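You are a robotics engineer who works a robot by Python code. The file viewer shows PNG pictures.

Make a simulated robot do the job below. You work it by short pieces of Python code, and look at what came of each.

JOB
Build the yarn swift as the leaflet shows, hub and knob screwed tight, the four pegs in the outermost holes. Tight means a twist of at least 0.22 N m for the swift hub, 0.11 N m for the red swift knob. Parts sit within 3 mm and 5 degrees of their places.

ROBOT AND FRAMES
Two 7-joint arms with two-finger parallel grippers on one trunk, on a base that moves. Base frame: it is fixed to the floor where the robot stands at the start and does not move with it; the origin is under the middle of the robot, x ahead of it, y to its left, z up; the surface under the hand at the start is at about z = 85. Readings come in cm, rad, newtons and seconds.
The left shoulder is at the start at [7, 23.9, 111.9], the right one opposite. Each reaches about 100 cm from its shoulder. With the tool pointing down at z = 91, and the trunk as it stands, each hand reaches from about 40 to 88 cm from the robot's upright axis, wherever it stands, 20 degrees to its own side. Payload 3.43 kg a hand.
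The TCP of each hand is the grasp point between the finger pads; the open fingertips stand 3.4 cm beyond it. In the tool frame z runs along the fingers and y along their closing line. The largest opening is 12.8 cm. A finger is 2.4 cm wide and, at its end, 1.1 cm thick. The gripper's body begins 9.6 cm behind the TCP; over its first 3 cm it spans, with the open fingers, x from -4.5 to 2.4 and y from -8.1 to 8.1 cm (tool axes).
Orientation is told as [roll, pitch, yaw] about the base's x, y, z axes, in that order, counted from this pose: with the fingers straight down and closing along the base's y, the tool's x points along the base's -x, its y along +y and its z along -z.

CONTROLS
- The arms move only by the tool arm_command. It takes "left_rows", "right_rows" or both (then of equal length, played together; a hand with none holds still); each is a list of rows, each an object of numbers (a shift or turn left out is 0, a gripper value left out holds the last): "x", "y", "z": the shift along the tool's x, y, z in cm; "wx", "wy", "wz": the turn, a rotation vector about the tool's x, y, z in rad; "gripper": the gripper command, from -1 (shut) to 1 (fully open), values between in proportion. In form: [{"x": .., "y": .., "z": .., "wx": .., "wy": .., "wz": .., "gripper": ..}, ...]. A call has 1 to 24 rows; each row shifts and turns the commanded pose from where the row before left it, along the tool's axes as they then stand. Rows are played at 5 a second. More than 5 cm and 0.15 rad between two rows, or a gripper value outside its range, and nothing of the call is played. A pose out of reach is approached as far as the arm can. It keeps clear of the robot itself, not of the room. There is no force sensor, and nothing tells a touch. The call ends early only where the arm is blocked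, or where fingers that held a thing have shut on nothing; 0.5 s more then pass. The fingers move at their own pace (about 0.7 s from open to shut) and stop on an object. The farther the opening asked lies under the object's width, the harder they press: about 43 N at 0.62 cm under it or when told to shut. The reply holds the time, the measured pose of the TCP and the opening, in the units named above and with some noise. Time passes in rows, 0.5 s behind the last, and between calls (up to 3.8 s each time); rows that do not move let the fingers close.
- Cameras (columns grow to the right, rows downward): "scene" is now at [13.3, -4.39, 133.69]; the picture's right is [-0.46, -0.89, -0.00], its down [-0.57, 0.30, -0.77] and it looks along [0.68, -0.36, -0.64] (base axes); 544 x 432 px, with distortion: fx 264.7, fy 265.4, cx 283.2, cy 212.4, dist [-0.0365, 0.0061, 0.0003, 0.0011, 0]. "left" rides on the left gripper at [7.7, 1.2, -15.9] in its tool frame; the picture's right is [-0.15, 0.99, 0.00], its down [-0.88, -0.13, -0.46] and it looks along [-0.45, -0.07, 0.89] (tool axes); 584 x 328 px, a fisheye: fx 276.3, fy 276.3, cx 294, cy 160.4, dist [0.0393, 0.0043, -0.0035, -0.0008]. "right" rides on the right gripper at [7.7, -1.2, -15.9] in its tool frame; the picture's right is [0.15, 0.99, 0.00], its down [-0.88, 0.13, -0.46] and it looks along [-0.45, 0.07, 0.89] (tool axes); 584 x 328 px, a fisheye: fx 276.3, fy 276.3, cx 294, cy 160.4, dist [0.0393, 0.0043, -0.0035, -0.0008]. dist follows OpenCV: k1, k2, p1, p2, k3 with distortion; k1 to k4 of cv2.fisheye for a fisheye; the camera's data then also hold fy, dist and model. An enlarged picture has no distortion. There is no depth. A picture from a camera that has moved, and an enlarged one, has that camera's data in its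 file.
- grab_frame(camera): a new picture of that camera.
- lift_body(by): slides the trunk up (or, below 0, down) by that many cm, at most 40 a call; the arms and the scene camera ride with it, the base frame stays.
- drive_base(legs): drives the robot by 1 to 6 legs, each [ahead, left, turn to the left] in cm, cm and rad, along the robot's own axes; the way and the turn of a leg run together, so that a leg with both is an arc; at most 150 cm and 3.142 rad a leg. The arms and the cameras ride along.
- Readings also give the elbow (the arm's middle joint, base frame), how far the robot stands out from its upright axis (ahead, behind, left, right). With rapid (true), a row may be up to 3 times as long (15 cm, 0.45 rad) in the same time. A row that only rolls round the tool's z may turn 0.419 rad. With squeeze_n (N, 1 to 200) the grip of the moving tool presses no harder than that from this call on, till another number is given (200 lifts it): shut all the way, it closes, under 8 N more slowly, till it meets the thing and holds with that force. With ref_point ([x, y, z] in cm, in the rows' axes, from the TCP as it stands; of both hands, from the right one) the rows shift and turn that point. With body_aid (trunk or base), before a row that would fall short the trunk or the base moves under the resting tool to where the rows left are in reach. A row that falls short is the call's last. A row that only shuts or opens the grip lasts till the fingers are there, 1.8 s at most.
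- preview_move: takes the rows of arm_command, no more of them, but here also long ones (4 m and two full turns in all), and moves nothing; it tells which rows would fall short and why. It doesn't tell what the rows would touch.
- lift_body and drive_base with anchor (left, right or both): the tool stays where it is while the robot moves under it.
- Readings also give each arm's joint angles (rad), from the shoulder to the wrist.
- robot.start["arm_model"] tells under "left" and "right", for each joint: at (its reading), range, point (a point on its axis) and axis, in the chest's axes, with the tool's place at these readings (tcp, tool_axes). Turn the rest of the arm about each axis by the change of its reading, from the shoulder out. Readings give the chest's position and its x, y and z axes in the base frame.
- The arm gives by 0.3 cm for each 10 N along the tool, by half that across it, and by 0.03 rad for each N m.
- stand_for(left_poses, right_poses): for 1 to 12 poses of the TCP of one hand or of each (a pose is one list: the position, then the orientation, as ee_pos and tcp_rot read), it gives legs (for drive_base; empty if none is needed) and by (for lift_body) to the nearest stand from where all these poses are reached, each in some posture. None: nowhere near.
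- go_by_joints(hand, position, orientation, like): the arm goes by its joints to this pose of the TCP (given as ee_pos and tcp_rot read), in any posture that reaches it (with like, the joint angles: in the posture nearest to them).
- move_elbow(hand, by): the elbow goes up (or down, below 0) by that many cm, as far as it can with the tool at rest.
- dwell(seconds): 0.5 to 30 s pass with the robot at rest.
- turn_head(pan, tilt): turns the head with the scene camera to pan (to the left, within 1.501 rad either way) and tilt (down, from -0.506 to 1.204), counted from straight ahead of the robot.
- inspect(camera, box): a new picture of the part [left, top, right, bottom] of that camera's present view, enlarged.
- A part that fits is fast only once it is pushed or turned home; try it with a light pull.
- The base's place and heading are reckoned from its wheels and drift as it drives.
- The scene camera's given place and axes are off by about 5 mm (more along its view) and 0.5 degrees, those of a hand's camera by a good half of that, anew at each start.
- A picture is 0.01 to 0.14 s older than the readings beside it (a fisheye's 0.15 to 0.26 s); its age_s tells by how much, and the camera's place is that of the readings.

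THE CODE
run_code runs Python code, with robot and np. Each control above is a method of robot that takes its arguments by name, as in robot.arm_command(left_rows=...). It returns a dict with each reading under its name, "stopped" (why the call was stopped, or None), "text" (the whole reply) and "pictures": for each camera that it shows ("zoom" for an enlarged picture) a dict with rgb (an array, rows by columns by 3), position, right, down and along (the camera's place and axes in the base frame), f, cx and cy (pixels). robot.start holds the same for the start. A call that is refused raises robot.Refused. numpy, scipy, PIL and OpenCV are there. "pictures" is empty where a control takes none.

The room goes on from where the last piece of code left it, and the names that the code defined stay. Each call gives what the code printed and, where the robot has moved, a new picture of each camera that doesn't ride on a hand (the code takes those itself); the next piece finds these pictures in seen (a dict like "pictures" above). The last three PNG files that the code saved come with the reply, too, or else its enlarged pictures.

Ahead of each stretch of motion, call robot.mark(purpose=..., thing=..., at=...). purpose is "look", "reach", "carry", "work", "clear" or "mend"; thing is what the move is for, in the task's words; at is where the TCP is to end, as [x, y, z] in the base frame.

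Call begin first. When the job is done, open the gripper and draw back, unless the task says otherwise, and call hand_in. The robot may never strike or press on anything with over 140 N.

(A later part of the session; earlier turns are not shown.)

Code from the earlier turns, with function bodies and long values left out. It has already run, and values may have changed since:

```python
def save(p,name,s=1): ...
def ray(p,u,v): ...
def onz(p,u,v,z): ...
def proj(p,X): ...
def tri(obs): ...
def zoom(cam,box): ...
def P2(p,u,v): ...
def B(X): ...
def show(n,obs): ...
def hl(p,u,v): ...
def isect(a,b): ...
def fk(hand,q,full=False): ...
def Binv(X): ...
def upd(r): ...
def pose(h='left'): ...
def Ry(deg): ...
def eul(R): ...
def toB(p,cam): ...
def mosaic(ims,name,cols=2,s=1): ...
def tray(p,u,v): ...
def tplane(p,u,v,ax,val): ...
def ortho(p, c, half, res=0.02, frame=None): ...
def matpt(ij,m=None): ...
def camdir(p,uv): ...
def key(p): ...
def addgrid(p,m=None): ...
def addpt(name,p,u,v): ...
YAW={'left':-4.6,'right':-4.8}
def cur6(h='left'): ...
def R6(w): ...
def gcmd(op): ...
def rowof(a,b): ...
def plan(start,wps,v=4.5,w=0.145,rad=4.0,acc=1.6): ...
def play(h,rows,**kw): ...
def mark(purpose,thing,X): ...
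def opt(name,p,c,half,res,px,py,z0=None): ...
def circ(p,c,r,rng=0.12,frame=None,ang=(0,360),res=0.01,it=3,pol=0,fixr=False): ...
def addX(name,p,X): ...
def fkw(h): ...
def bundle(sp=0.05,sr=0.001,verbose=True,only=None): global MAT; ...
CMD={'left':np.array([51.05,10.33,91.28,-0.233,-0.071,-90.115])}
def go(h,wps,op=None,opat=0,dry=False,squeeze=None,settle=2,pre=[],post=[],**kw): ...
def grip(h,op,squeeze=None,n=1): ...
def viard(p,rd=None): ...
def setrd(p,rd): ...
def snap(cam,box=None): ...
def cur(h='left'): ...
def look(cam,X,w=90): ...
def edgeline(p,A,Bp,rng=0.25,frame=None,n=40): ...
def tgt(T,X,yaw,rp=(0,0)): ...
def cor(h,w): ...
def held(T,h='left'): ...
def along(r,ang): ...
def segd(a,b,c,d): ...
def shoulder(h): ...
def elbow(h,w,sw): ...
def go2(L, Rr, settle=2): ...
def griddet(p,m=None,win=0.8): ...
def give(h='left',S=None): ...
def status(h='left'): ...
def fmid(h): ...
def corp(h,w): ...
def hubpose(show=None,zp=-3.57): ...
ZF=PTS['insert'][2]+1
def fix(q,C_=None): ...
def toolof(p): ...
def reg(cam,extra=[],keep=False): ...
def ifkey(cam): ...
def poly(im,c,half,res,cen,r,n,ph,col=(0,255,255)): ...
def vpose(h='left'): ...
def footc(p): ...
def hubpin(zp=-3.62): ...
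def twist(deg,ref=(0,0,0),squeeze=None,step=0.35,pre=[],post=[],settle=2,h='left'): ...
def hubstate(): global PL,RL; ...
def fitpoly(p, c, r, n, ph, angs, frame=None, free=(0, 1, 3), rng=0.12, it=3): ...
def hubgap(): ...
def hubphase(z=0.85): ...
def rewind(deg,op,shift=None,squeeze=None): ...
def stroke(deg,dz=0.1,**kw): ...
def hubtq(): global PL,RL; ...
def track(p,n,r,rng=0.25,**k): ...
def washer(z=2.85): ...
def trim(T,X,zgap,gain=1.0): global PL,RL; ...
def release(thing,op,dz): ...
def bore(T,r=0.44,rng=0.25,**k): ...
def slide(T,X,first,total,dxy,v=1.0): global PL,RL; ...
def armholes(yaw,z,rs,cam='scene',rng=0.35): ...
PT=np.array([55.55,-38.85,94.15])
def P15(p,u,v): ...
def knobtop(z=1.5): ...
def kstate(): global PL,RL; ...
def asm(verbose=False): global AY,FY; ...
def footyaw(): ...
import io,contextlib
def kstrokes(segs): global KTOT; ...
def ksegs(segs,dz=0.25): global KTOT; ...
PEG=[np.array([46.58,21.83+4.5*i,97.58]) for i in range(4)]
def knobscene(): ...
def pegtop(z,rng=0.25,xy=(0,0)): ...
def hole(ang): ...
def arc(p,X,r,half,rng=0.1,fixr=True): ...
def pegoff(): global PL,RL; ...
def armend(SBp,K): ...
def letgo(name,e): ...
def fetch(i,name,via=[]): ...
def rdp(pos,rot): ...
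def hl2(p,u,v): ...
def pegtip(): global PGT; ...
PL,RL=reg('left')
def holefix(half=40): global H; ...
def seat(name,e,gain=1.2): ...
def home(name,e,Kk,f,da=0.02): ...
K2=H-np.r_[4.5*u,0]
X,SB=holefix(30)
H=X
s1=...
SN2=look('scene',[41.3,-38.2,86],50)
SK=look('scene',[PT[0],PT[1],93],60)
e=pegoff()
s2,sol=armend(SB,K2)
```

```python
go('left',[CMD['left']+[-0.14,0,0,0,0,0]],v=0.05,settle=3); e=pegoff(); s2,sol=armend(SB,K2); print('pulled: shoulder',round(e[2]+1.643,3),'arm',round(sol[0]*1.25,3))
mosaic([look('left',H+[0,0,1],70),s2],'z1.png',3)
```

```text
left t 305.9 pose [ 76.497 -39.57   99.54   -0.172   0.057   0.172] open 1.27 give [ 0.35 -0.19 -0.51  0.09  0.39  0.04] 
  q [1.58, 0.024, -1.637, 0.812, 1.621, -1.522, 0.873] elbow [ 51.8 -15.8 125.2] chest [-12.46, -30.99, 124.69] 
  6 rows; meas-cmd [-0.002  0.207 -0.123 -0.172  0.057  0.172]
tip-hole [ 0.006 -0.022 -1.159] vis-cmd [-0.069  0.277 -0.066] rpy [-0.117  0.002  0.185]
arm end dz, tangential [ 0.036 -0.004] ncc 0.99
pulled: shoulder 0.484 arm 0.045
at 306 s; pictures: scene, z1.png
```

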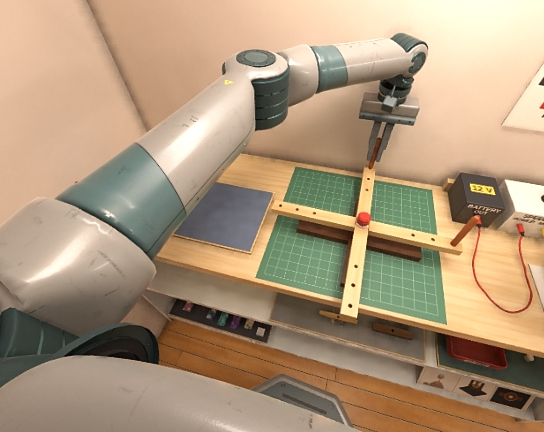

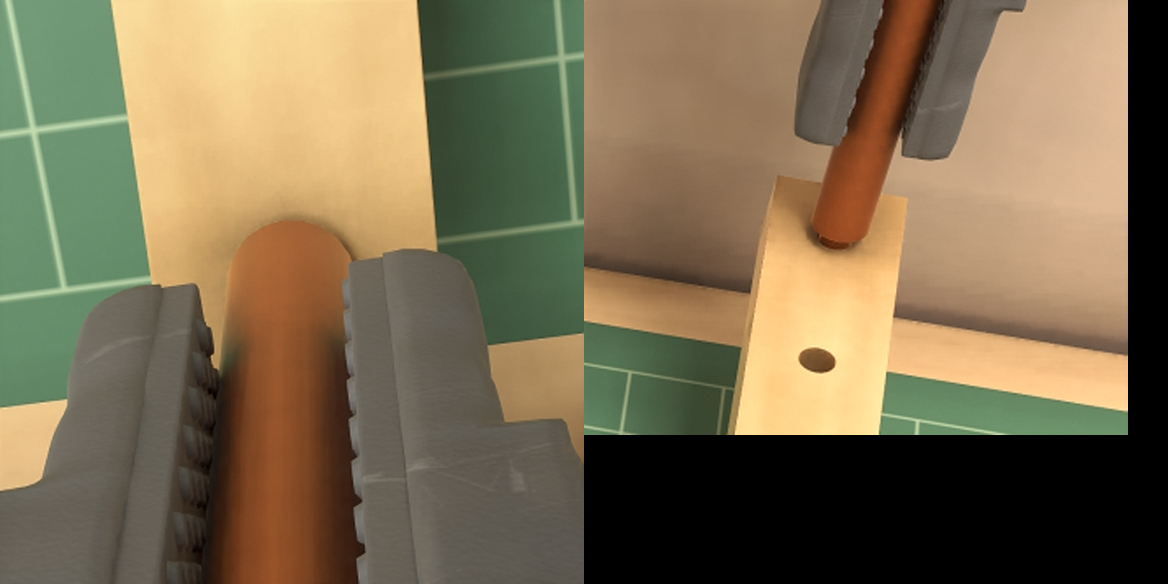

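```python
mark('carry','second peg',[H[0],H[1],99.1])
go('left',[CMD['left']+[0.07,0,-0.62,0,0,0]],v=0.35); e=pegoff(); s2,sol=armend(SB,K2)
release('second peg',2.9,7.8)
Cc=fetch(2,'third peg')
```

```text
left t 307.1 pose [ 76.564 -39.574  99.1    -0.172   0.115   0.172] open 1.27 give [ 0.41 -0.17 -0.23  0.11  0.16 -0.01] 
  q [1.569, 0.019, -1.637, 0.799, 1.618, -1.518, 0.866] elbow [ 51.7 -16.  124.5] chest [-12.48, -30.98, 124.69] 
  5 rows; meas-cmd [-0.005  0.203  0.057 -0.172  0.115  0.172]
tip-hole [-0.001 -0.065 -1.785] vis-cmd [-0.126  0.231 -0.072] rpy [-0.098  0.136  0.199]
arm end dz, tangential [-0.07  -0.041] ncc 0.99
left t 309.1 pose [ 76.478 -39.577 106.77   -0.057   0.229   0.172] open 2.88 give [ 0.27 -0.21 -0.44  0.25  0.31 -0.06] 
  q [1.66, 0.012, -1.574, 0.777, 1.637, -1.628, 0.855] elbow [ 51.5 -15.7 128.5] chest [-12.48, -30.98, 124.69] 
  6 rows; meas-cmd [-0.091  0.2   -0.073 -0.057  0.229  0.172]
left t 314.4 pose [ 46.521  30.868 102.15   -0.172   0.115   0.172] open 2.88 give [ 0.24 -0.38 -0.16  0.09  0.15  0.  ] 
  q [1.59, 1.649, -1.557, 1.724, 1.576, -1.604, 0.162] elbow [ 12.9  33.  124.7] chest [-12.51, -30.46, 124.85] 
  23 rows; meas-cmd [-0.439  0.038 -0.15  -0.172  0.115  0.172]
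peg top in tool [-0.024 -0.103  4.57 ] 0.446 1.0
left t 316.9 pose [46.457 30.84  94.51  -0.115  0.344  0.172] open 1.28 give [ 0.27 -0.27 -0.04  0.1   0.18 -0.04] 
  q [1.466, 1.635, -1.653, 1.714, 1.552, -1.389, 0.168] elbow [ 13.4  32.9 124.4] chest [-12.51, -30.45, 124.85] 
  10 rows; meas-cmd [-0.519  0.127  0.06  -0.115  0.344  0.172]
peg top in tool [-0.048 -0.014 -3.07 ] 0.451 0.65
arms yaw -1.86 centre [ 55.524 -38.861  92.28 ] span 24.0 foot yaw -2.31
at 317 s; pictures: scene, z1.png
```

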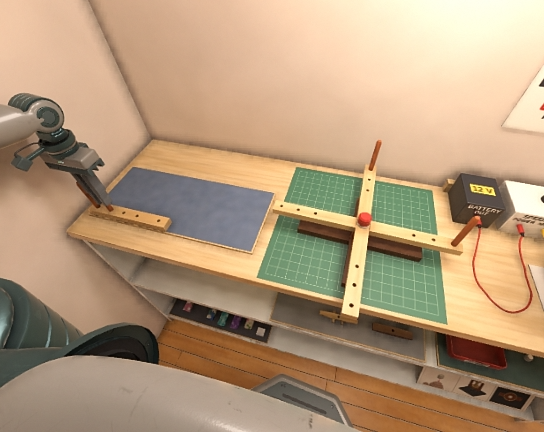

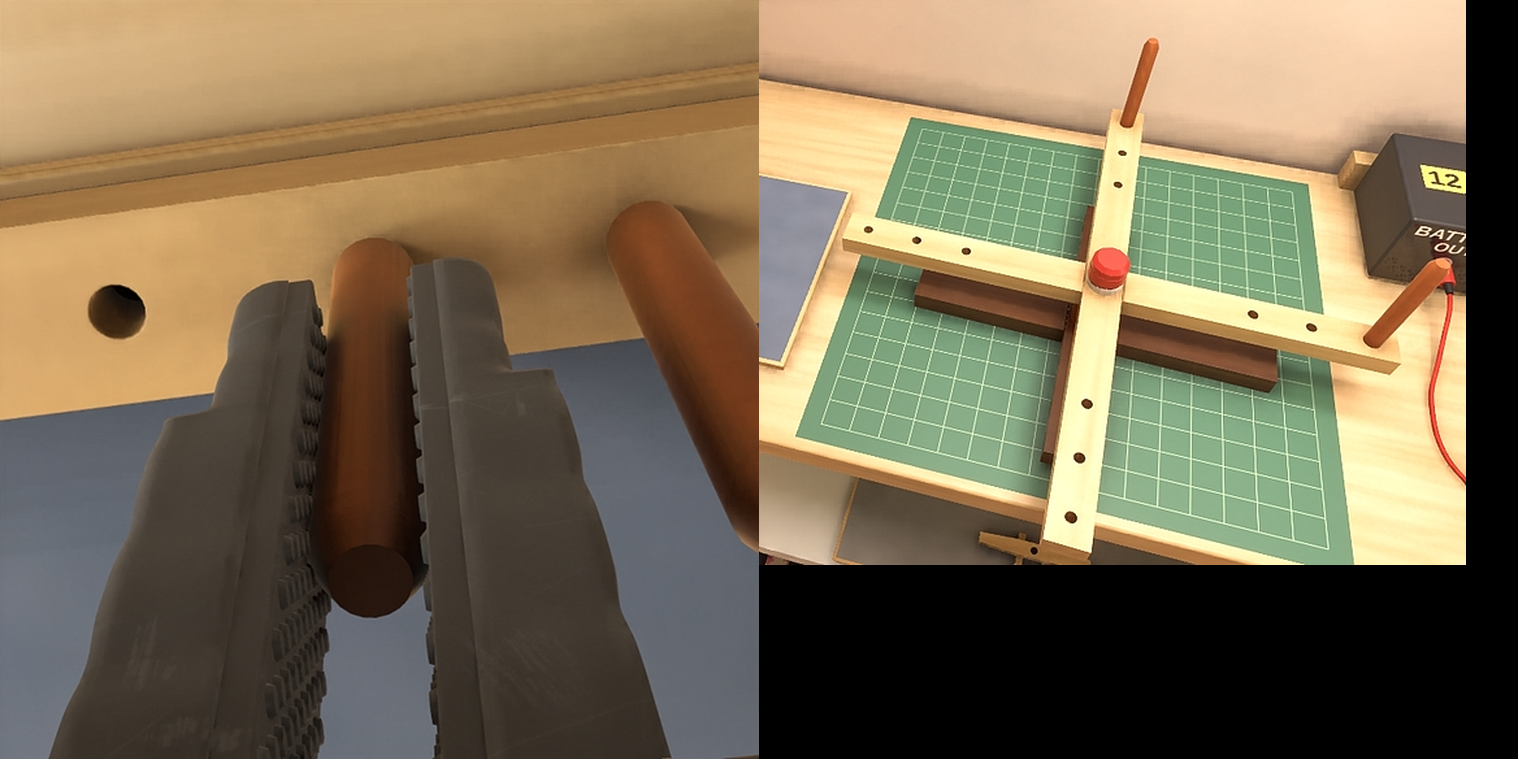

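```python
C=np.array([Cc[0],Cc[1],ZF]); H=hole(180); print(H); reg('scene'); SB=look('scene',H+[0,0,1],45)
PZ=pose()[0][2]-0.03
w=np.array([H[0]-0.1+0.2,H[1]-0.05,101.6,0,0,0]); c0=CMD['left'].copy()
wps=[c0+[0,0,6,0,0,0],w+[1,8,3.5,0,0,0],w+[0,0,2.2,0,0,0],w]
kw=dict(rad=[2.5,4,1.0,0],v=[2.5,4.8,3,1.2])
go('left',wps,dry=True,**kw)
mark('carry','third peg',[H[0],H[1],99.1])
go('left',wps,settle=3,**kw)
PL,RL=reg('left'); a,T=pegtip(); e=pegoff()
```

```text
[ 34.535 -38.129  92.28 ]
reg scene n=170 rms=0.15 [-0.023  0.006  0.004]
21 left hand would fall short: row 12, 13, 14, 15 (row 12: joint 4 at its end (1 is at the shoulder); short by 4.8 cm and 0.0 rad; another posture of the arm reaches the last pose; with body_aid the robot looks for a place from which the rows are in reach)
left t 320.5 pose [ 40.12   -6.518 103.14   -0.057   0.      0.172] open 1.28 give [ 0.34 -0.22 -0.09  0.22  0.2   0.1 ] 
  q [1.663, 1.169, -1.6, 2.52, 1.635, -1.571, 1.436] elbow [ 31.9  26.6 126.3] chest [-12.54, -30.74, 124.77] 
  24 rows; meas-cmd [ 5.485 31.661  1.54  -0.057  0.     0.172]
reg left n=37 rms=0.21 tool [ 40.11   -6.436 102.998] [-0.11   0.078  0.155] vis-rd [-0.01   0.082 -0.142]
peg top in tool [-0.005 -0.001 -3.15 ] 0.452 0.53
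shoulder: hand [-0.08  -0.006  6.92 ] 0.98 stereo [-0.043  0.005  6.869] [0.02, 0.02] 0.83
tip-hole [ 5.644 31.672  2.156] vis-cmd [ 5.475 31.744  1.399] rpy [-0.11   0.078  0.155]
at 321 s; pictures: scene, z1.png
```

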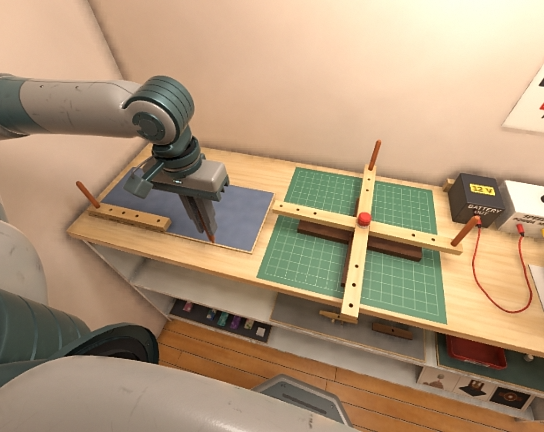

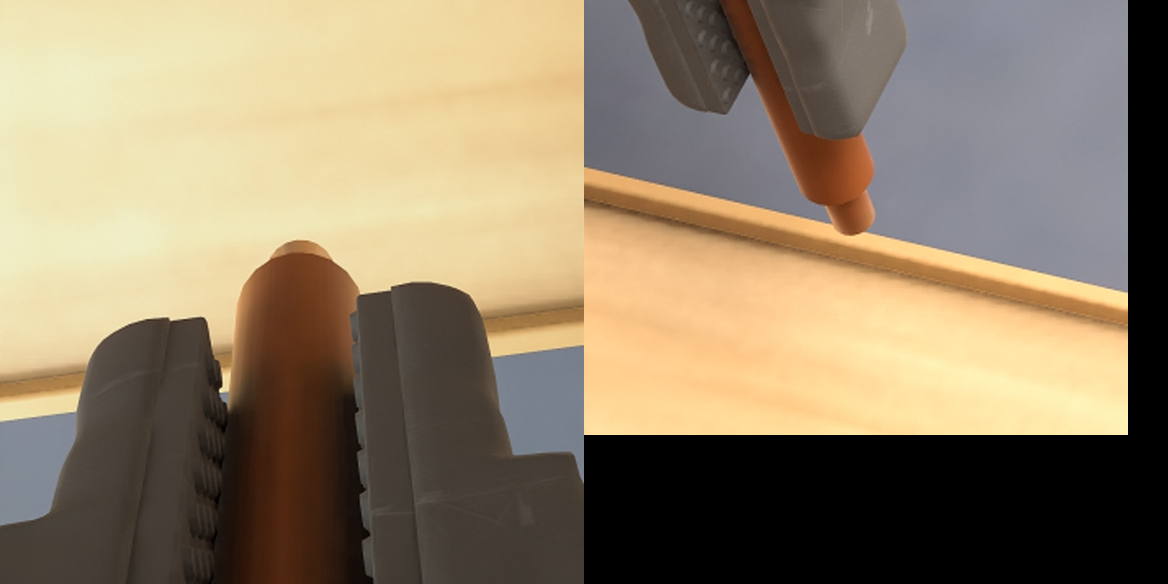

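```python
CMD['left']=np.array([40.3,-6.5,103.05,0,0,0]); YAW['left']=0
PGT=(a+T)/2+[0,0,1.643]
w=np.array([H[0]+PGT[0]+0.2,H[1]-0.05,101.7,0,0,0])
wps=[[42.5,-15,104,0,0,0],[39.5,-29,104.5,0,0,0],w+[0,0,2.2,0,0,0],w]
kw=dict(rad=[4,5,1.0,0],v=[4.5,4.5,3,1.2])
rows,Q=plan(CMD['left'],wps,**kw); t=robot.preview_move(left_rows=rows)['text']; print(t)
if t.startswith('every'):
    go('left',wps,settle=3,**kw)
    PL,RL=reg('left'); e=pegoff()
    reg('scene'); mosaic([look('left',H+[0,0,1],70),look('scene',H+[0,0,1],45)],'z1.png')
```

```text
every row is in reach
left t 323.8 pose [ 34.665 -37.988 101.92   -0.172   0.516   0.172] open 1.28 give [ 0.22 -0.18 -0.25  0.24  0.38 -0.07] 
  q [1.67, 0.183, -1.616, 2.314, 1.623, -1.478, 2.215] elbow [ 51.8  -8.7 128.6] chest [-12.53, -30.9, 124.34] 
  15 rows; meas-cmd [-0.009  0.191  0.22  -0.172  0.516  0.172]
reg left n=41 rms=0.26 tool [ 34.72  -37.958 101.978] [-0.162  0.515  0.207] vis-rd [0.055 0.03  0.058]
tip-hole [0.17  0.146 1.16 ] vis-cmd [0.046 0.221 0.278] rpy [-0.162  0.515  0.207]
reg scene n=97 rms=0.15 [-0.008  0.024 -0.001]
at 324 s; pictures: scene, z1.png
```

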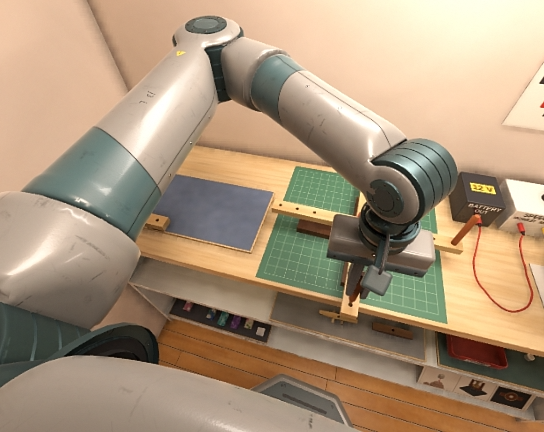

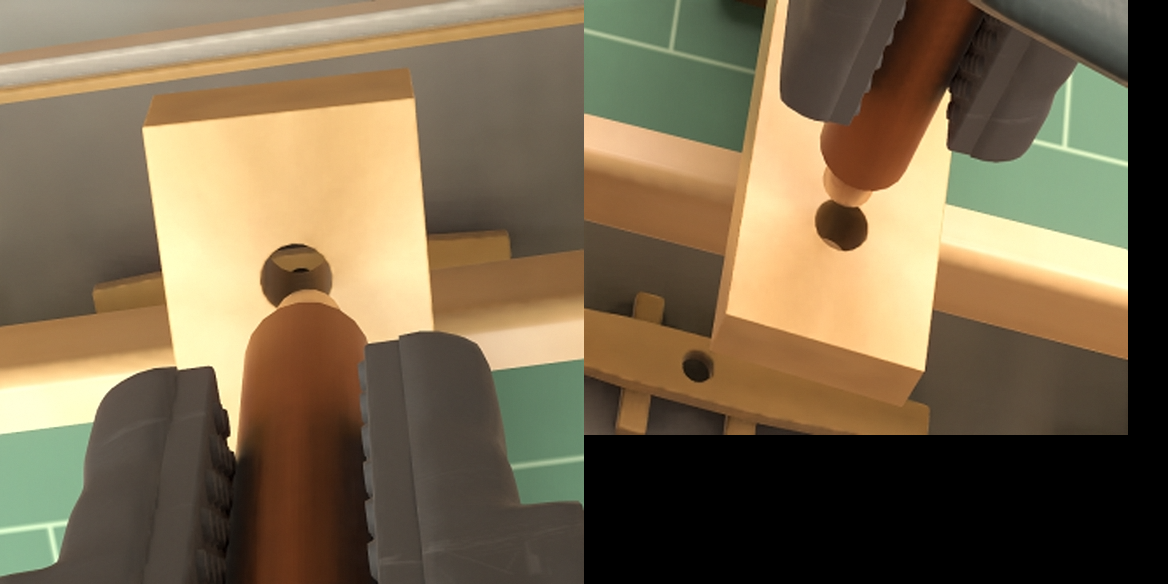

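```python
pl=look('left',H,70); Y,r_,q_,I=circ(pl,[H[0],H[1],92.3],0.437,rng=0.1,ang=(70,290),pol=1); print(Y,r_,q_); H=Y
u=(H-C)[:2]; u/=np.linalg.norm(u); K=H+np.r_[2*u+1.6*np.array([u[1],-u[0]]),0]; SB=look('scene',H+[0,0,1],45)
e=pegoff()
c0=CMD['left'].copy(); d=np.array([-e[0]*.85,-e[1]*.9,0,0,0,0])
go('left',[c0+d+[0,0,-0.4,0,0,0],c0+d+[0,0,0.2-e[2],0,0,0]],v=0.4,rad=0.1); e=pegoff()
mosaic([look('left',H+[0,0,1],70),look('scene',H+[0,0,1],45)],'z1.png')
```

```text
[ 34.562 -38.122  92.3  ] 0.434 1.0
tip-hole [0.143 0.139 1.14 ] vis-cmd [0.046 0.221 0.278] rpy [-0.162  0.515  0.207]
left t 325.5 pose [ 34.667 -37.89  101.12   -0.172   0.516   0.286] open 1.28 give [ 0.37 -0.21 -0.15  0.24  0.29  0.12] 
  q [1.655, 0.183, -1.632, 2.32, 1.6, -1.473, 2.22] elbow [ 52.   -8.9 127.7] chest [-12.53, -30.9, 124.34] 
  5 rows; meas-cmd [ 0.114  0.414  0.36  -0.172  0.516  0.286]
tip-hole [0.052 0.048 0.236] vis-cmd [0.08  0.258 0.314] rpy [-0.178  0.535  0.22 ]
at 326 s; pictures: scene, z1.png
```

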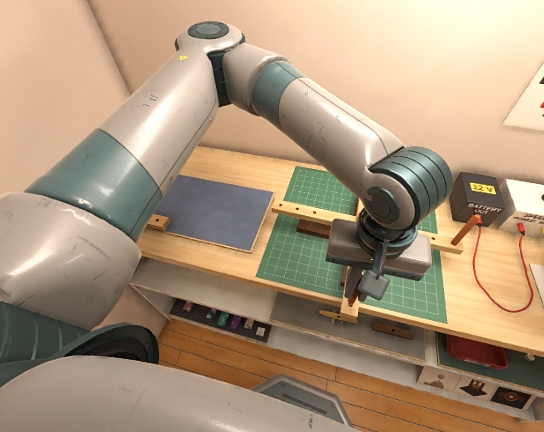

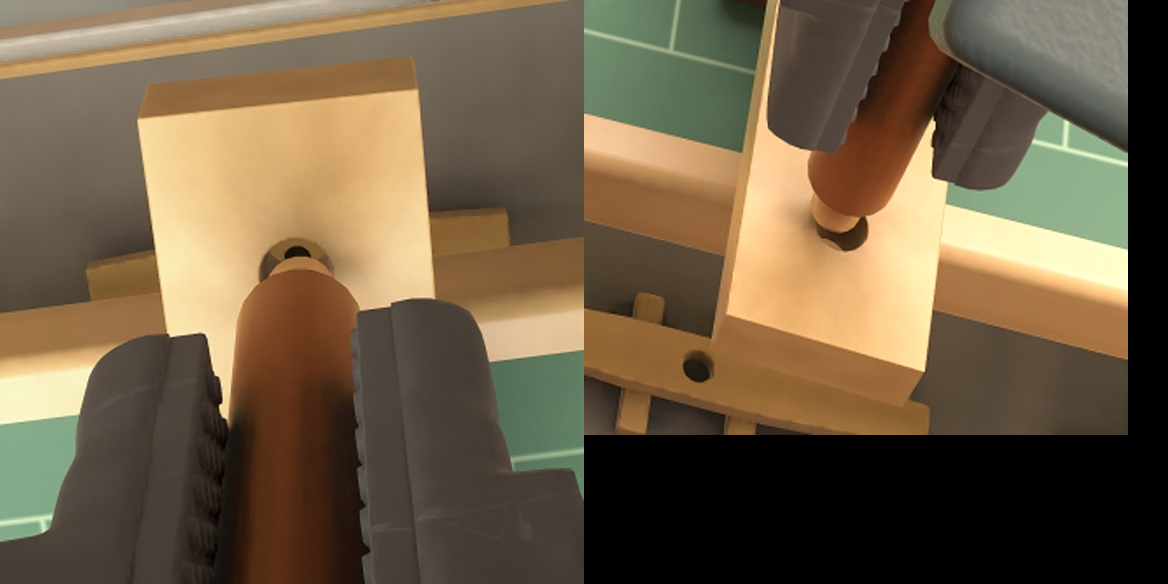

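```python
def scenetip():
    with contextlib.redirect_stdout(io.StringIO()): reg('scene')
    s_=look('scene',H+[0,0,1],45); Xs=PL+RL@(PGT-[0,0,1.643]); b=arc(s_,Xs,0.7,85,0.28); print('scene - hand',b[0]-Xs,b[2]); return s_
scenetip()
upd(robot.dwell(seconds=0.5)); status(); e=pegoff(); s_=scenetip()
mosaic([look('left',H+[0,0,1],70),s_],'z1.png')
```

```text
scene - hand [-0.015  0.133  0.   ] 0.96
left t 326.0 pose [ 34.667 -37.89  101.12   -0.172   0.516   0.172] open 1.28 give [ 0.35 -0.15 -0.15  0.24  0.3  -0.05] 
  q [1.655, 0.182, -1.632, 2.318, 1.6, -1.473, 2.22] elbow [ 52.   -8.8 127.7] chest [-12.54, -30.9, 124.34] 
tip-hole [0.072 0.223 0.258] vis-cmd [0.099 0.434 0.336] rpy [-0.186  0.532  0.219]
scene - hand [-0.031 -0.01   0.   ] 0.95
at 326 s; pictures: scene, z1.png
```

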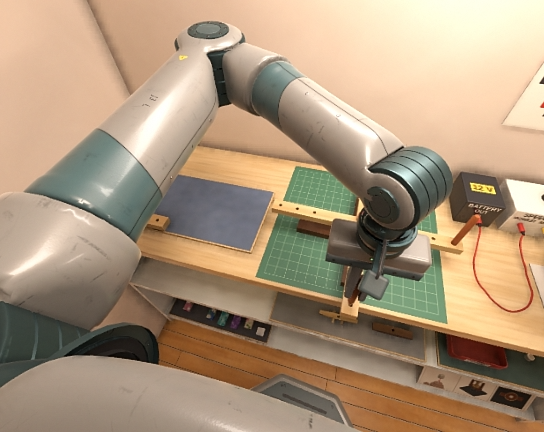

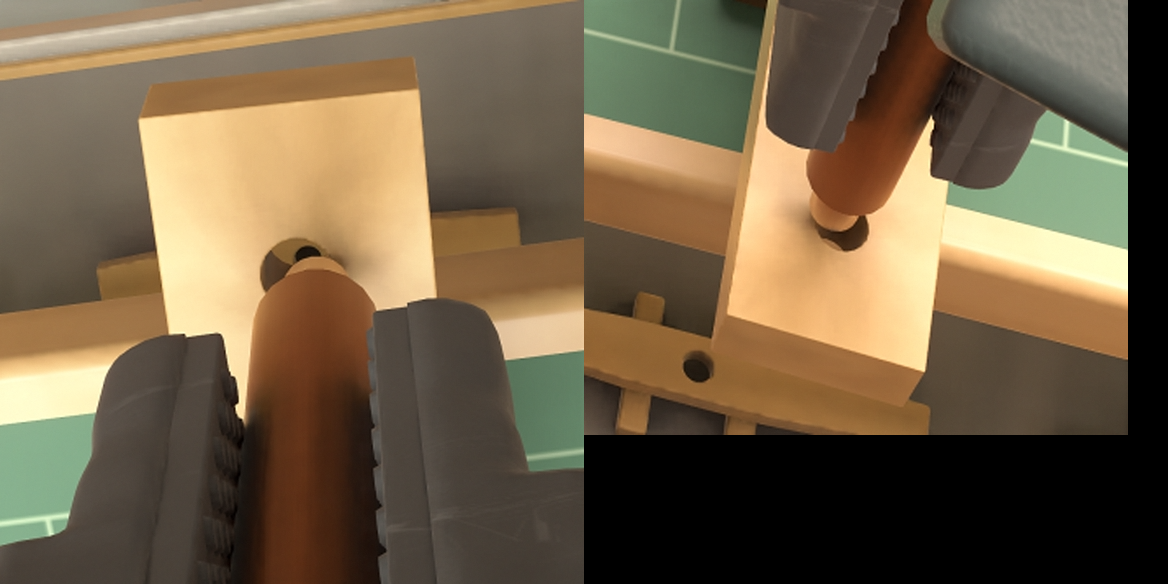

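```python
go('left',[CMD['left']+[-0.06,-0.17,-0.08,0,0,0]],v=0.15,settle=4); e=pegoff(); s_=scenetip()
mosaic([look('left',H+[0,0,1],70),s_],'z1.png')
```

```text
left t 327.3 pose [ 34.497 -38.103 100.94   -0.172   0.516   0.172] open 1.28 give [ 0.24 -0.19 -0.17  0.21  0.4  -0.04] 
  q [1.653, 0.176, -1.635, 2.316, 1.595, -1.473, 2.224] elbow [ 52.2  -9.1 127.6] chest [-12.54, -30.9, 124.34] 
  6 rows; meas-cmd [ 0.005  0.371  0.26  -0.172  0.516  0.172]
tip-hole [-0.028  0.051  0.076] vis-cmd [0.058 0.43  0.233] rpy [-0.178  0.522  0.214]
scene - hand [-0.03  -0.004  0.   ] 0.91
at 327 s; pictures: scene, z1.png
```

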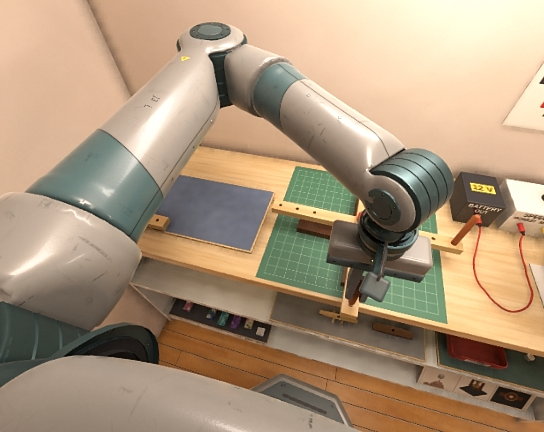

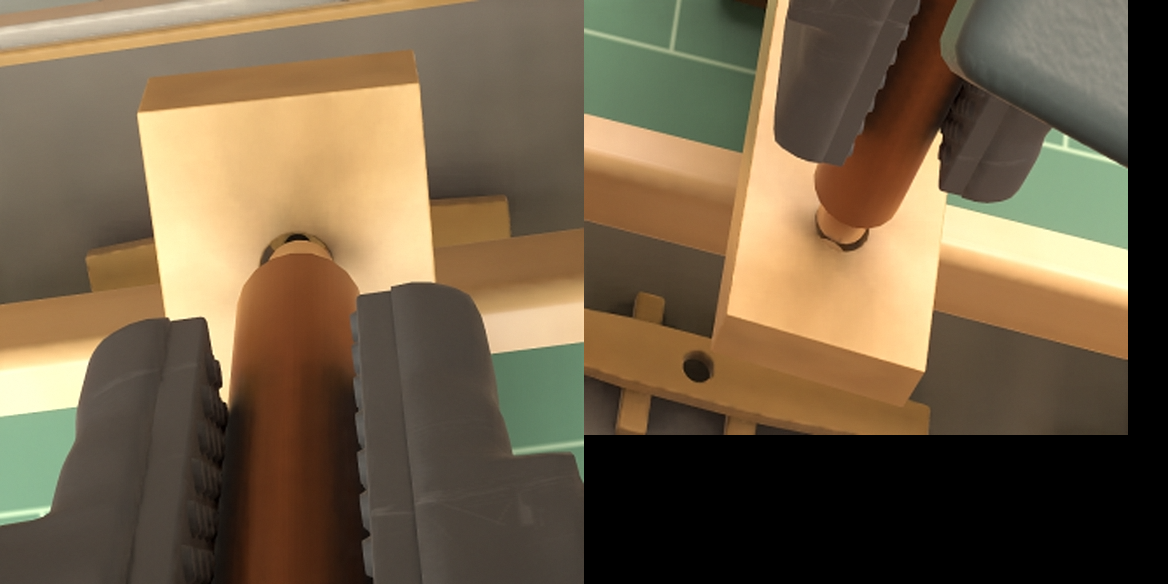

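```python
print(CMD['left'])
status()
print(pegoff(), armend(SB,K))
```

```text
[ 34.492 -38.474 100.68    0.      0.      0.   ]
left t 327.3 pose [ 34.497 -38.103 100.94   -0.172   0.516   0.172] open 1.28 give [ 0.24 -0.19 -0.17  0.21  0.4  -0.04] 
  q [1.653, 0.176, -1.635, 2.316, 1.595, -1.473, 2.224] elbow [ 52.2  -9.1 127.6] chest [-12.54, -30.9, 124.34] 
tip-hole [-0.028  0.051  0.075] vis-cmd [0.058 0.43  0.233] rpy [-0.178  0.522  0.214]
arm end dz, tangential [ 0. -0.] ncc 1.0
[-0.028  0.051  0.075] ({'position': array([ 13.058, -30.992, 144.161]), 'right': array([ 0.259, -0.966, -0.016]), 'down': array([-0.749, -0.19 , -0.634]), 'along': array([ 0.609,  0.176, -0.773]), 'f': 3143.8, 'cx': -544.9, 'cy': -874.7, 'age_s': 0.1, 'rgb': array([[[117, 149, 115],
        [116, 148, 114],
        [117, 148, 115],
        ...,
        [134, 132, 120],
        [137, 134, 122],
        [136, 134, 121]],

       [[118, 149, 115],
        [119, 149, 116],
        [116, 146, 113],
        ...,
        [135, 133, 121],
        [136, 133, 121],
        [136, 133, 121]],

       [[116, 146, 112],
        [115, 145, 112],
        [117, 147, 115],
        ...,
        [137, 134, 123],
        [137, 134, 122],
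        [137, 134, 122]],

       ...,

       [[107,  90,  75],
        [105,  90,  74],
        [104,  90,  74],
        ...,
        [ 66,  56,  44],
        [ 64,  54,  41],
        [ 64,  55,  42]],

       [[110,  93,  77],
        [107,  91,  75],
        [105,  90,  74],
        ...,
        [ 68,  57,  45],
        [ 66,  56,  43],
        [ 65,  55,  42]],

       [[111,  94,  79],
        [107,  92,  75],
        [105,  90,  74],
        ...,
        [ 68,  57,  44],
        [ 66,  55,  43],
        [ 65,  56,  43]]], shape=(435, 544, 3), dtype=uint8), 'cam': 'scene', 'P0': array([ 13.229, -31.745, 144.67 ]), 'R0': array([[ 0.264, -0.746,  0.612],
       [-0.965, -0.202,  0.17 ],
       [-0.003, -0.635, -0.772]])}, array([ 0., -0.]))
at 327 s; pictures: 1406_zoom.png, 1407_zoom.png, 1408_zoom.png
```

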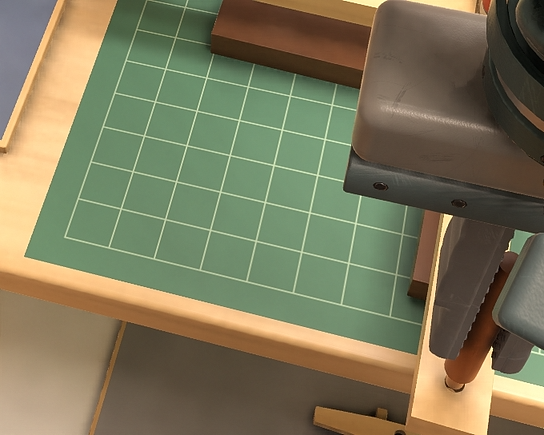

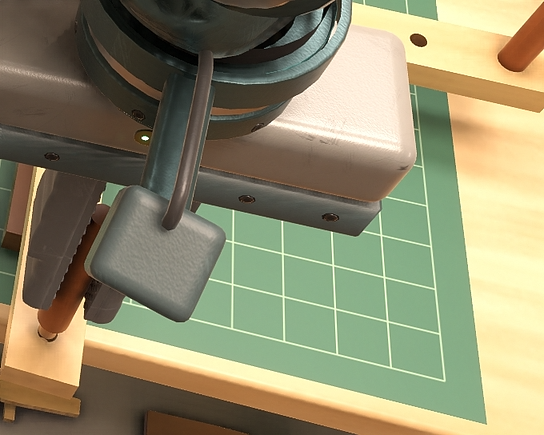

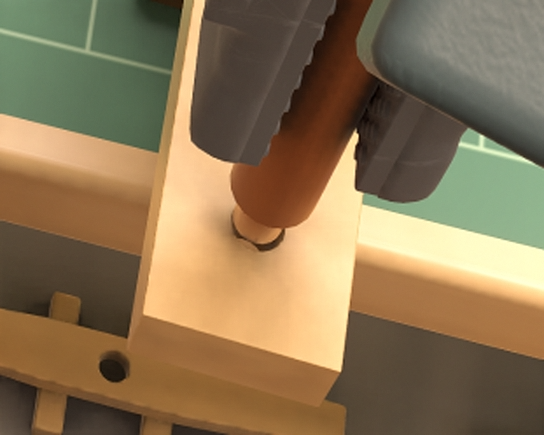

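```python
c0=CMD['left'].copy()
mark('carry','third peg',c0[:3]+[0.04,-0.045,-1.8])
go('left',[c0+[0.04,-0.045,-0.1,0,0,0],c0+[0.04,-0.045,-0.9,0,0,0]],v=0.35,rad=0.05,settle=3)
e=pegoff(); s_,sol=armend(SB,K)
mosaic([look('left',H,70),s_],'z1.png')
```

```text
left t 328.6 pose [ 34.445 -38.082 100.07   -0.172   0.516   0.286] open 1.28 give [ 0.31 -0.13 -0.12  0.2   0.23  0.01] 
  q [1.637, 0.173, -1.651, 2.316, 1.573, -1.468, 2.229] elbow [ 52.1  -8.9 127.1] chest [-12.54, -30.9, 124.34] 
  6 rows; meas-cmd [-0.088  0.437  0.29  -0.172  0.516  0.286]
tip-hole [-0.057 -0.029 -0.791] vis-cmd [-0.012  0.395  0.267] rpy [-0.174  0.514  0.237]
arm end dz, tangential [ 0. -0.] ncc 1.0
at 329 s; pictures: scene, z1.png
```

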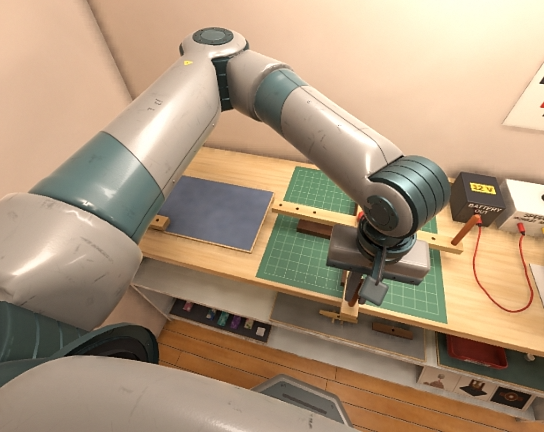

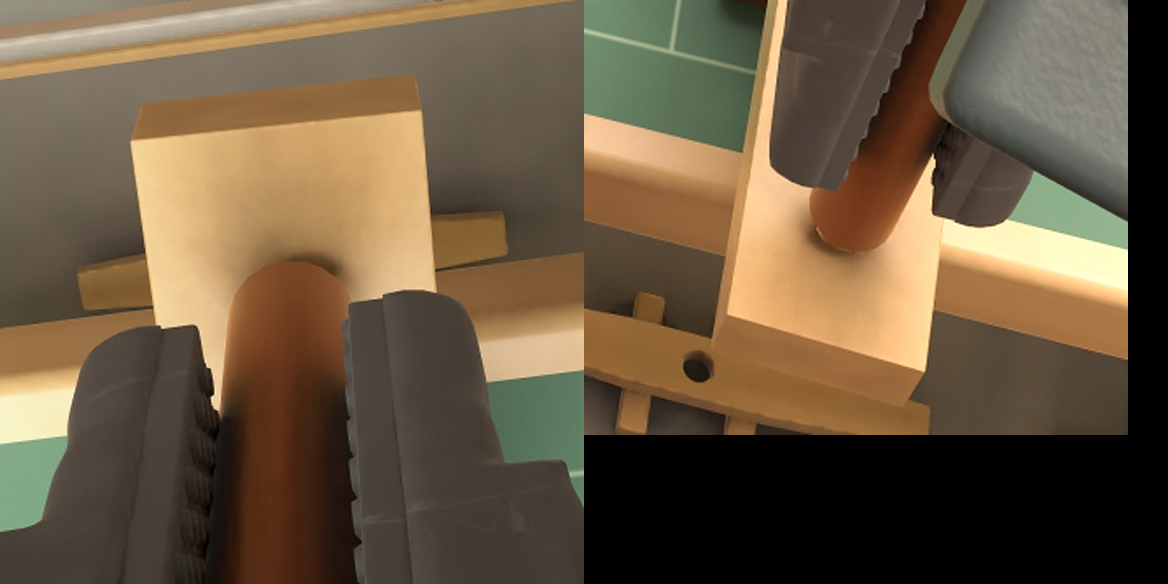

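```python
c0=CMD['left'].copy()
go('left',[c0+[0.03,0.0,-0.97,0,0,0]],v=0.4,settle=2)
e=pegoff(); s_,sol=armend(SB,K)
mosaic([look('left',H,70),s_],'z1.png')
```

```text
left t 329.7 pose [ 34.654 -38.395  99.23   -0.172   0.516   0.172] open 1.28 give [ 0.47 -0.36 -0.03  0.26  0.24 -0.08] 
  q [1.621, 0.171, -1.667, 2.313, 1.548, -1.464, 2.229] elbow [ 52.3  -9.1 126.3] chest [-12.54, -30.9, 124.34] 
  5 rows; meas-cmd [ 0.092  0.124  0.42  -0.172  0.516  0.172]
tip-hole [-0.05  -0.068 -1.688] vis-cmd [-0.029  0.355  0.34 ] rpy [-0.169  0.56   0.233]
arm end dz, tangential [-0.118  0.053] ncc 0.98
at 330 s; pictures: scene, z1.png
```

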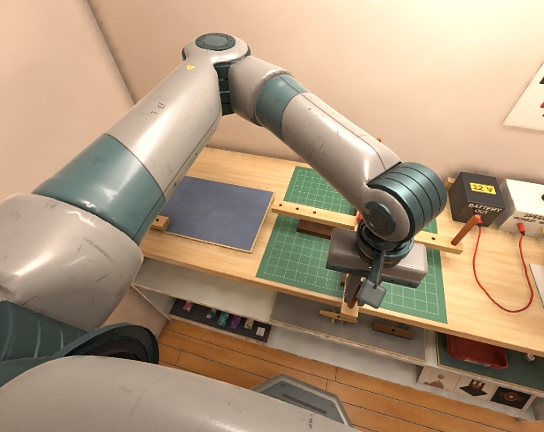

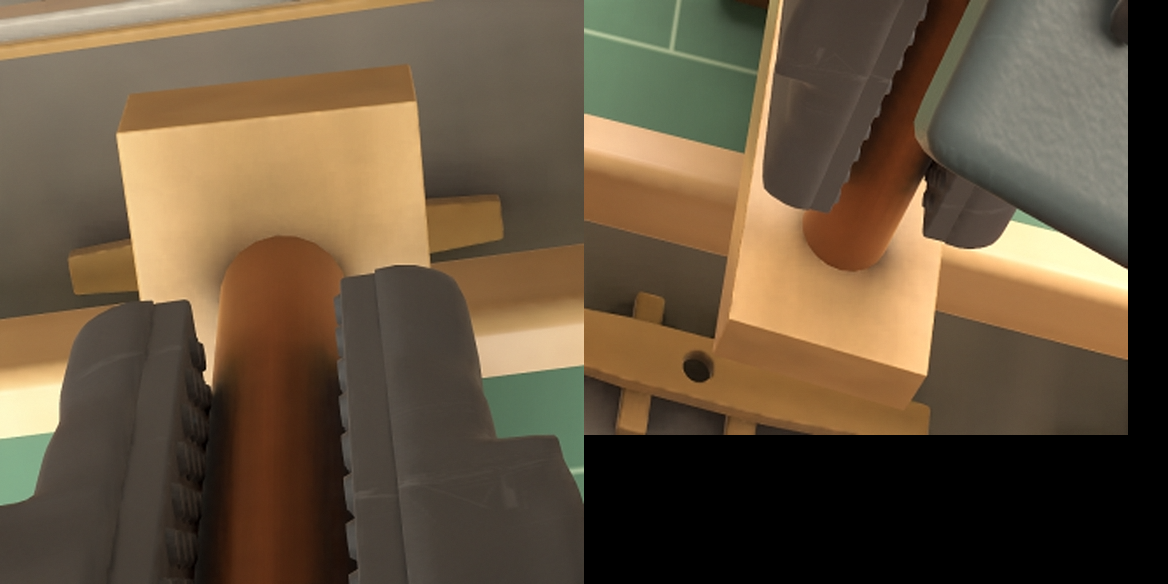

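```python
c0=CMD['left'].copy(); print(c0, PEG)
g=np.array([PEG[3][0]+0.38,PEG[3][1],102.3,0,0,0])
Q=go('left',[c0+[0,0,7.8,0,0,0],[41,-28,107,0,0,0],[46,-12,107,0,0,0],g+[1,-8,3,0,0,0],g],dry=True,v=4.8)
```

```text
[ 34.562 -38.519  98.81    0.      0.      0.   ] [array([46.58, 21.83, 97.58]), array([46.58, 26.33, 97.58]), array([46.58, 30.83, 97.58]), array([46.58, 35.33, 97.58])]
21 every row is in reach
at 330 s; pictures: scene
```

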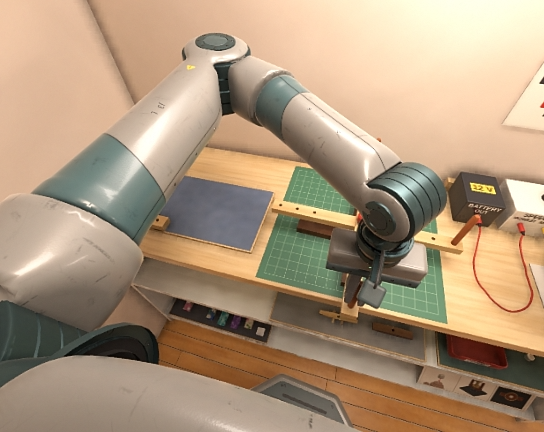

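```python
release('third peg',2.9,7.8)
g=np.array([PEG[3][0]+0.2,PEG[3][1]-0.25,102.2,0,0,0])
mark('reach','fourth peg',[PEG[3][0],PEG[3][1],94.45])
go('left',[[41,-28,107,0,0,0],[46,-12,107,0,0,0],g+[0.5,-8,3,0,0,0],g],settle=3,v=4.8)
P,R=pose(); pr=R.T@(PEG[3]-P); print('pred',pr)
p,Y,I,q_=pegtop(P[2]-97.58)
Cc=asm()
mosaic([p,snap('left'),look('scene',[55,-39,93],240)],'z1.png',3,1.0)
```

```text
left t 331.6 pose [ 34.627 -38.179 106.85   -0.172   0.63    0.172] open 2.84 give [ 0.37 -0.22 -0.15  0.16  0.32 -0.09] 
  q [1.745, 0.185, -1.527, 2.297, 1.751, -1.506, 2.199] elbow [ 51.4  -8.8 132.1] chest [-12.54, -30.9, 124.34] 
  6 rows; meas-cmd [ 0.064  0.341  0.24  -0.172  0.63   0.172]
left t 336.8 pose [ 46.501  35.631 102.31   -0.172   0.63    0.172] open 2.84 give [ 0.4  -0.04  0.01  0.24  0.35 -0.04] 
  q [1.515, 1.651, -1.485, 1.587, 1.58, -1.607, 0.024] elbow [ 12.5  32.7 125. ] chest [-12.53, -30.68, 124.7] 
  22 rows; meas-cmd [-0.279  0.551  0.11  -0.172  0.63   0.172]
pred [-0.13  -0.287  4.73 ]
peg top in tool [-0.223 -0.344  4.73 ] 0.451 1.0
arms yaw -1.8 centre [ 55.521 -38.862  92.28 ] span 24.0 foot yaw -2.31
at 337 s; pictures: scene, z1.png
```

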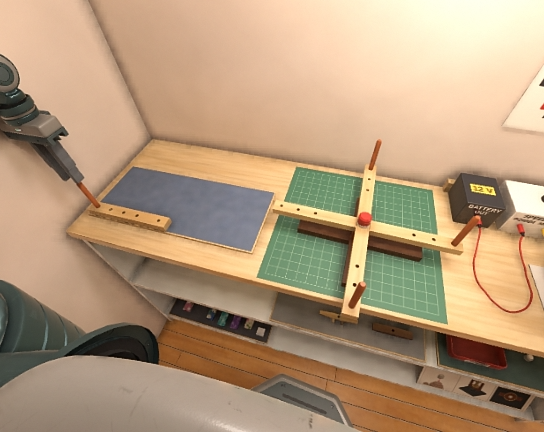

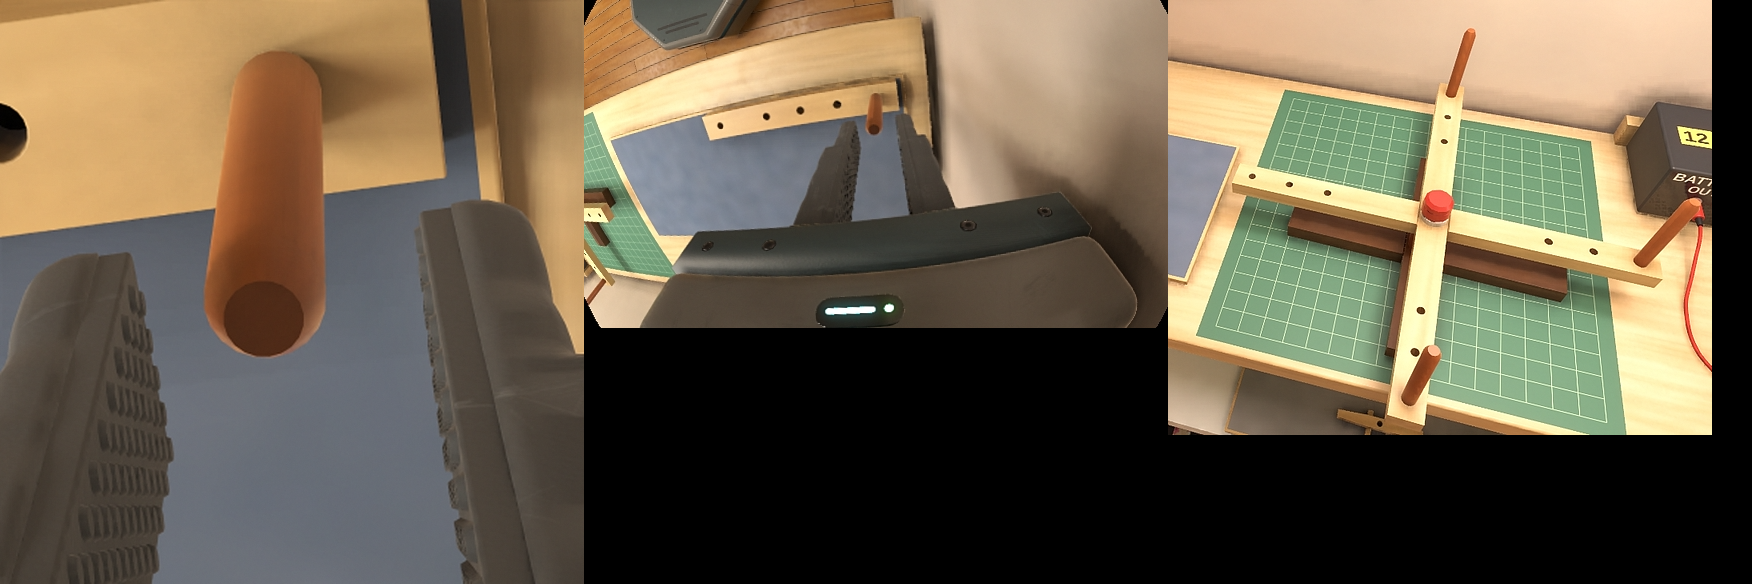

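```python
d=R@Y; c0=CMD['left'].copy(); print(d)
go('left',[c0+[d[0],d[1],-1.2,0,0,0],c0+[d[0],d[1],-7.85,0,0,0]],v=2.0,rad=0.6,post=[{'x':0.0},{'gripper':-1}],squeeze=40,settle=2)
P,R=pose(); PZ=P[2]; p,Y,I,q_=pegtop(P[2]-97.58)
Cc=asm(); C=np.array([Cc[0],Cc[1],ZF]); H=hole(90); print('H',H,PZ)
c0=CMD['left'].copy()
hov=np.array([H[0]+0.2,H[1]-0.45,101.6,0,0,0])
Q=go('left',[c0+[0,0,6,0,0,0],[c0[0]+1,c0[1]-10,104,0,0,0],hov+[-0.5,6,2.5,0,0,0],hov],v=[2.5,4.8,4.8,3],dry=True)
mosaic([p,look('scene',H,45)],'z1.png',2,1.0)
```

```text
[ 0.172 -0.357 -4.731]
left t 339.5 pose [46.588 35.147 94.38  -0.172  0.229  0.229] open 1.26 give [ 0.25 -0.06 -0.15  0.2   0.24 -0.03] 
  q [1.393, 1.635, -1.583, 1.585, 1.583, -1.382, 0.037] elbow [ 13.3  32.9 124.7] chest [-12.53, -30.67, 124.7] 
  10 rows; meas-cmd [-0.364  0.424  0.03  -0.172  0.229  0.229]
peg top in tool [ 0.068 -0.002 -3.2  ] 0.448 0.62
arms yaw -1.8 centre [ 55.521 -38.862  92.28 ] span 24.0 foot yaw -2.31
H [ 56.183 -17.875  92.28 ] 94.38
17 every row is in reach
at 339 s; pictures: scene, z1.png
```

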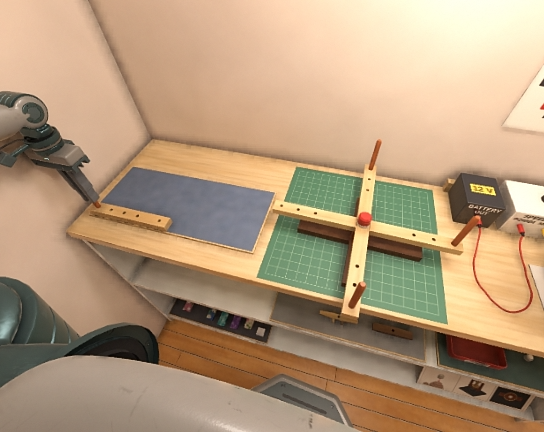

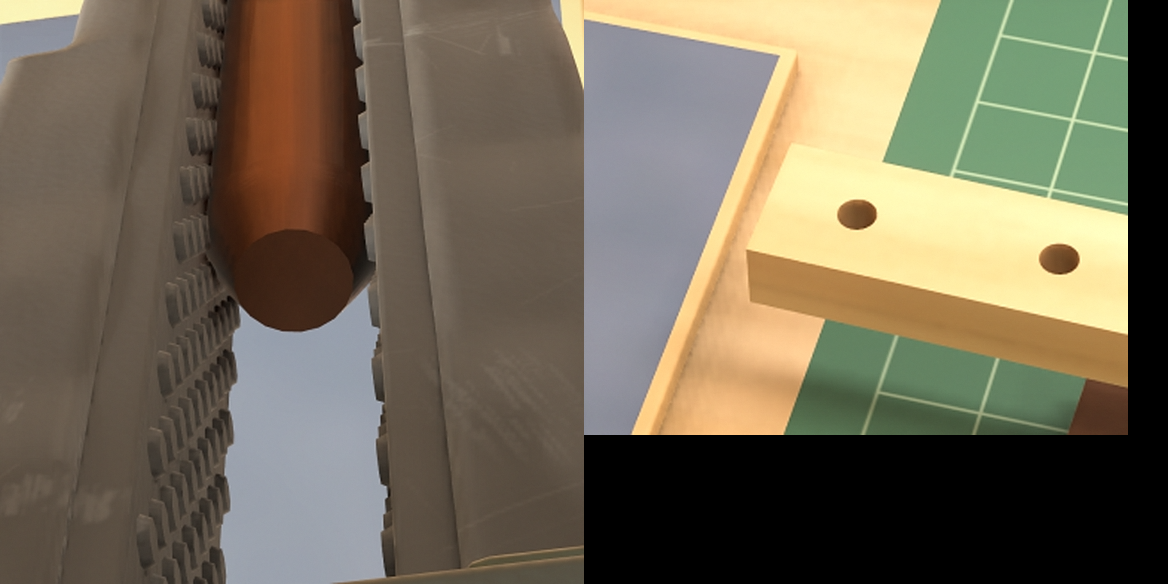

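```python
mark('carry','fourth peg',[H[0],H[1],99.1])
go('left',[c0+[0,0,6,0,0,0],[c0[0]+1,c0[1]-10,104,0,0,0],hov+[-0.5,6,2.5,0,0,0],hov],v=[2.5,4.8,4.8,3],rad=[2.5,4,3,0],settle=4)
PL,RL=reg('left'); a,T=pegtip(); PGT=(a+T)/2+[0,0,1.643]
X,SB=holefix(); print('H',H,'X',X)
e=pegoff()
mosaic([look('left',H,70),SB],'z1.png')
```

```text
left t 344.4 pose [ 56.357 -17.804 101.97   -0.172   0.229   0.229] open 1.26 give [ 0.34 -0.17 -0.09  0.07  0.11  0.02] 
  q [1.525, 0.75, -1.482, 1.997, 1.567, -1.635, 1.333] elbow [ 44.9  14.1 123.2] chest [-12.45, -30.76, 124.67] 
  21 rows; meas-cmd [-0.026  0.521  0.37  -0.172  0.229  0.229]
reg left n=62 rms=0.32 tool [ 56.29  -17.966 101.87 ] [-0.169  0.246  0.221] vis-rd [-0.067 -0.162 -0.1  ]
peg top in tool [ 0.036 -0.005 -3.15 ] 0.451 0.54
shoulder: hand [ 0.018 -0.004  6.82 ] 0.96 stereo [0.016 0.014 6.868] [0.02, 0.02] 0.85
hole (array([ 56.187, -17.859,  92.28 ]), 0.437, 1.0) (array([ 56.171, -17.892,  92.28 ]), np.float64(0.43), 1.0) [ 56.208 -17.87   92.227] [0.01, 0.01]
H [ 56.183 -17.875  92.28 ] X [ 56.208 -17.87   92.227]
tip-hole [ 0.053 -0.111  1.103] vis-cmd [-0.094  0.359  0.27 ] rpy [-0.17   0.246  0.221]
at 344 s; pictures: scene, z1.png
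```

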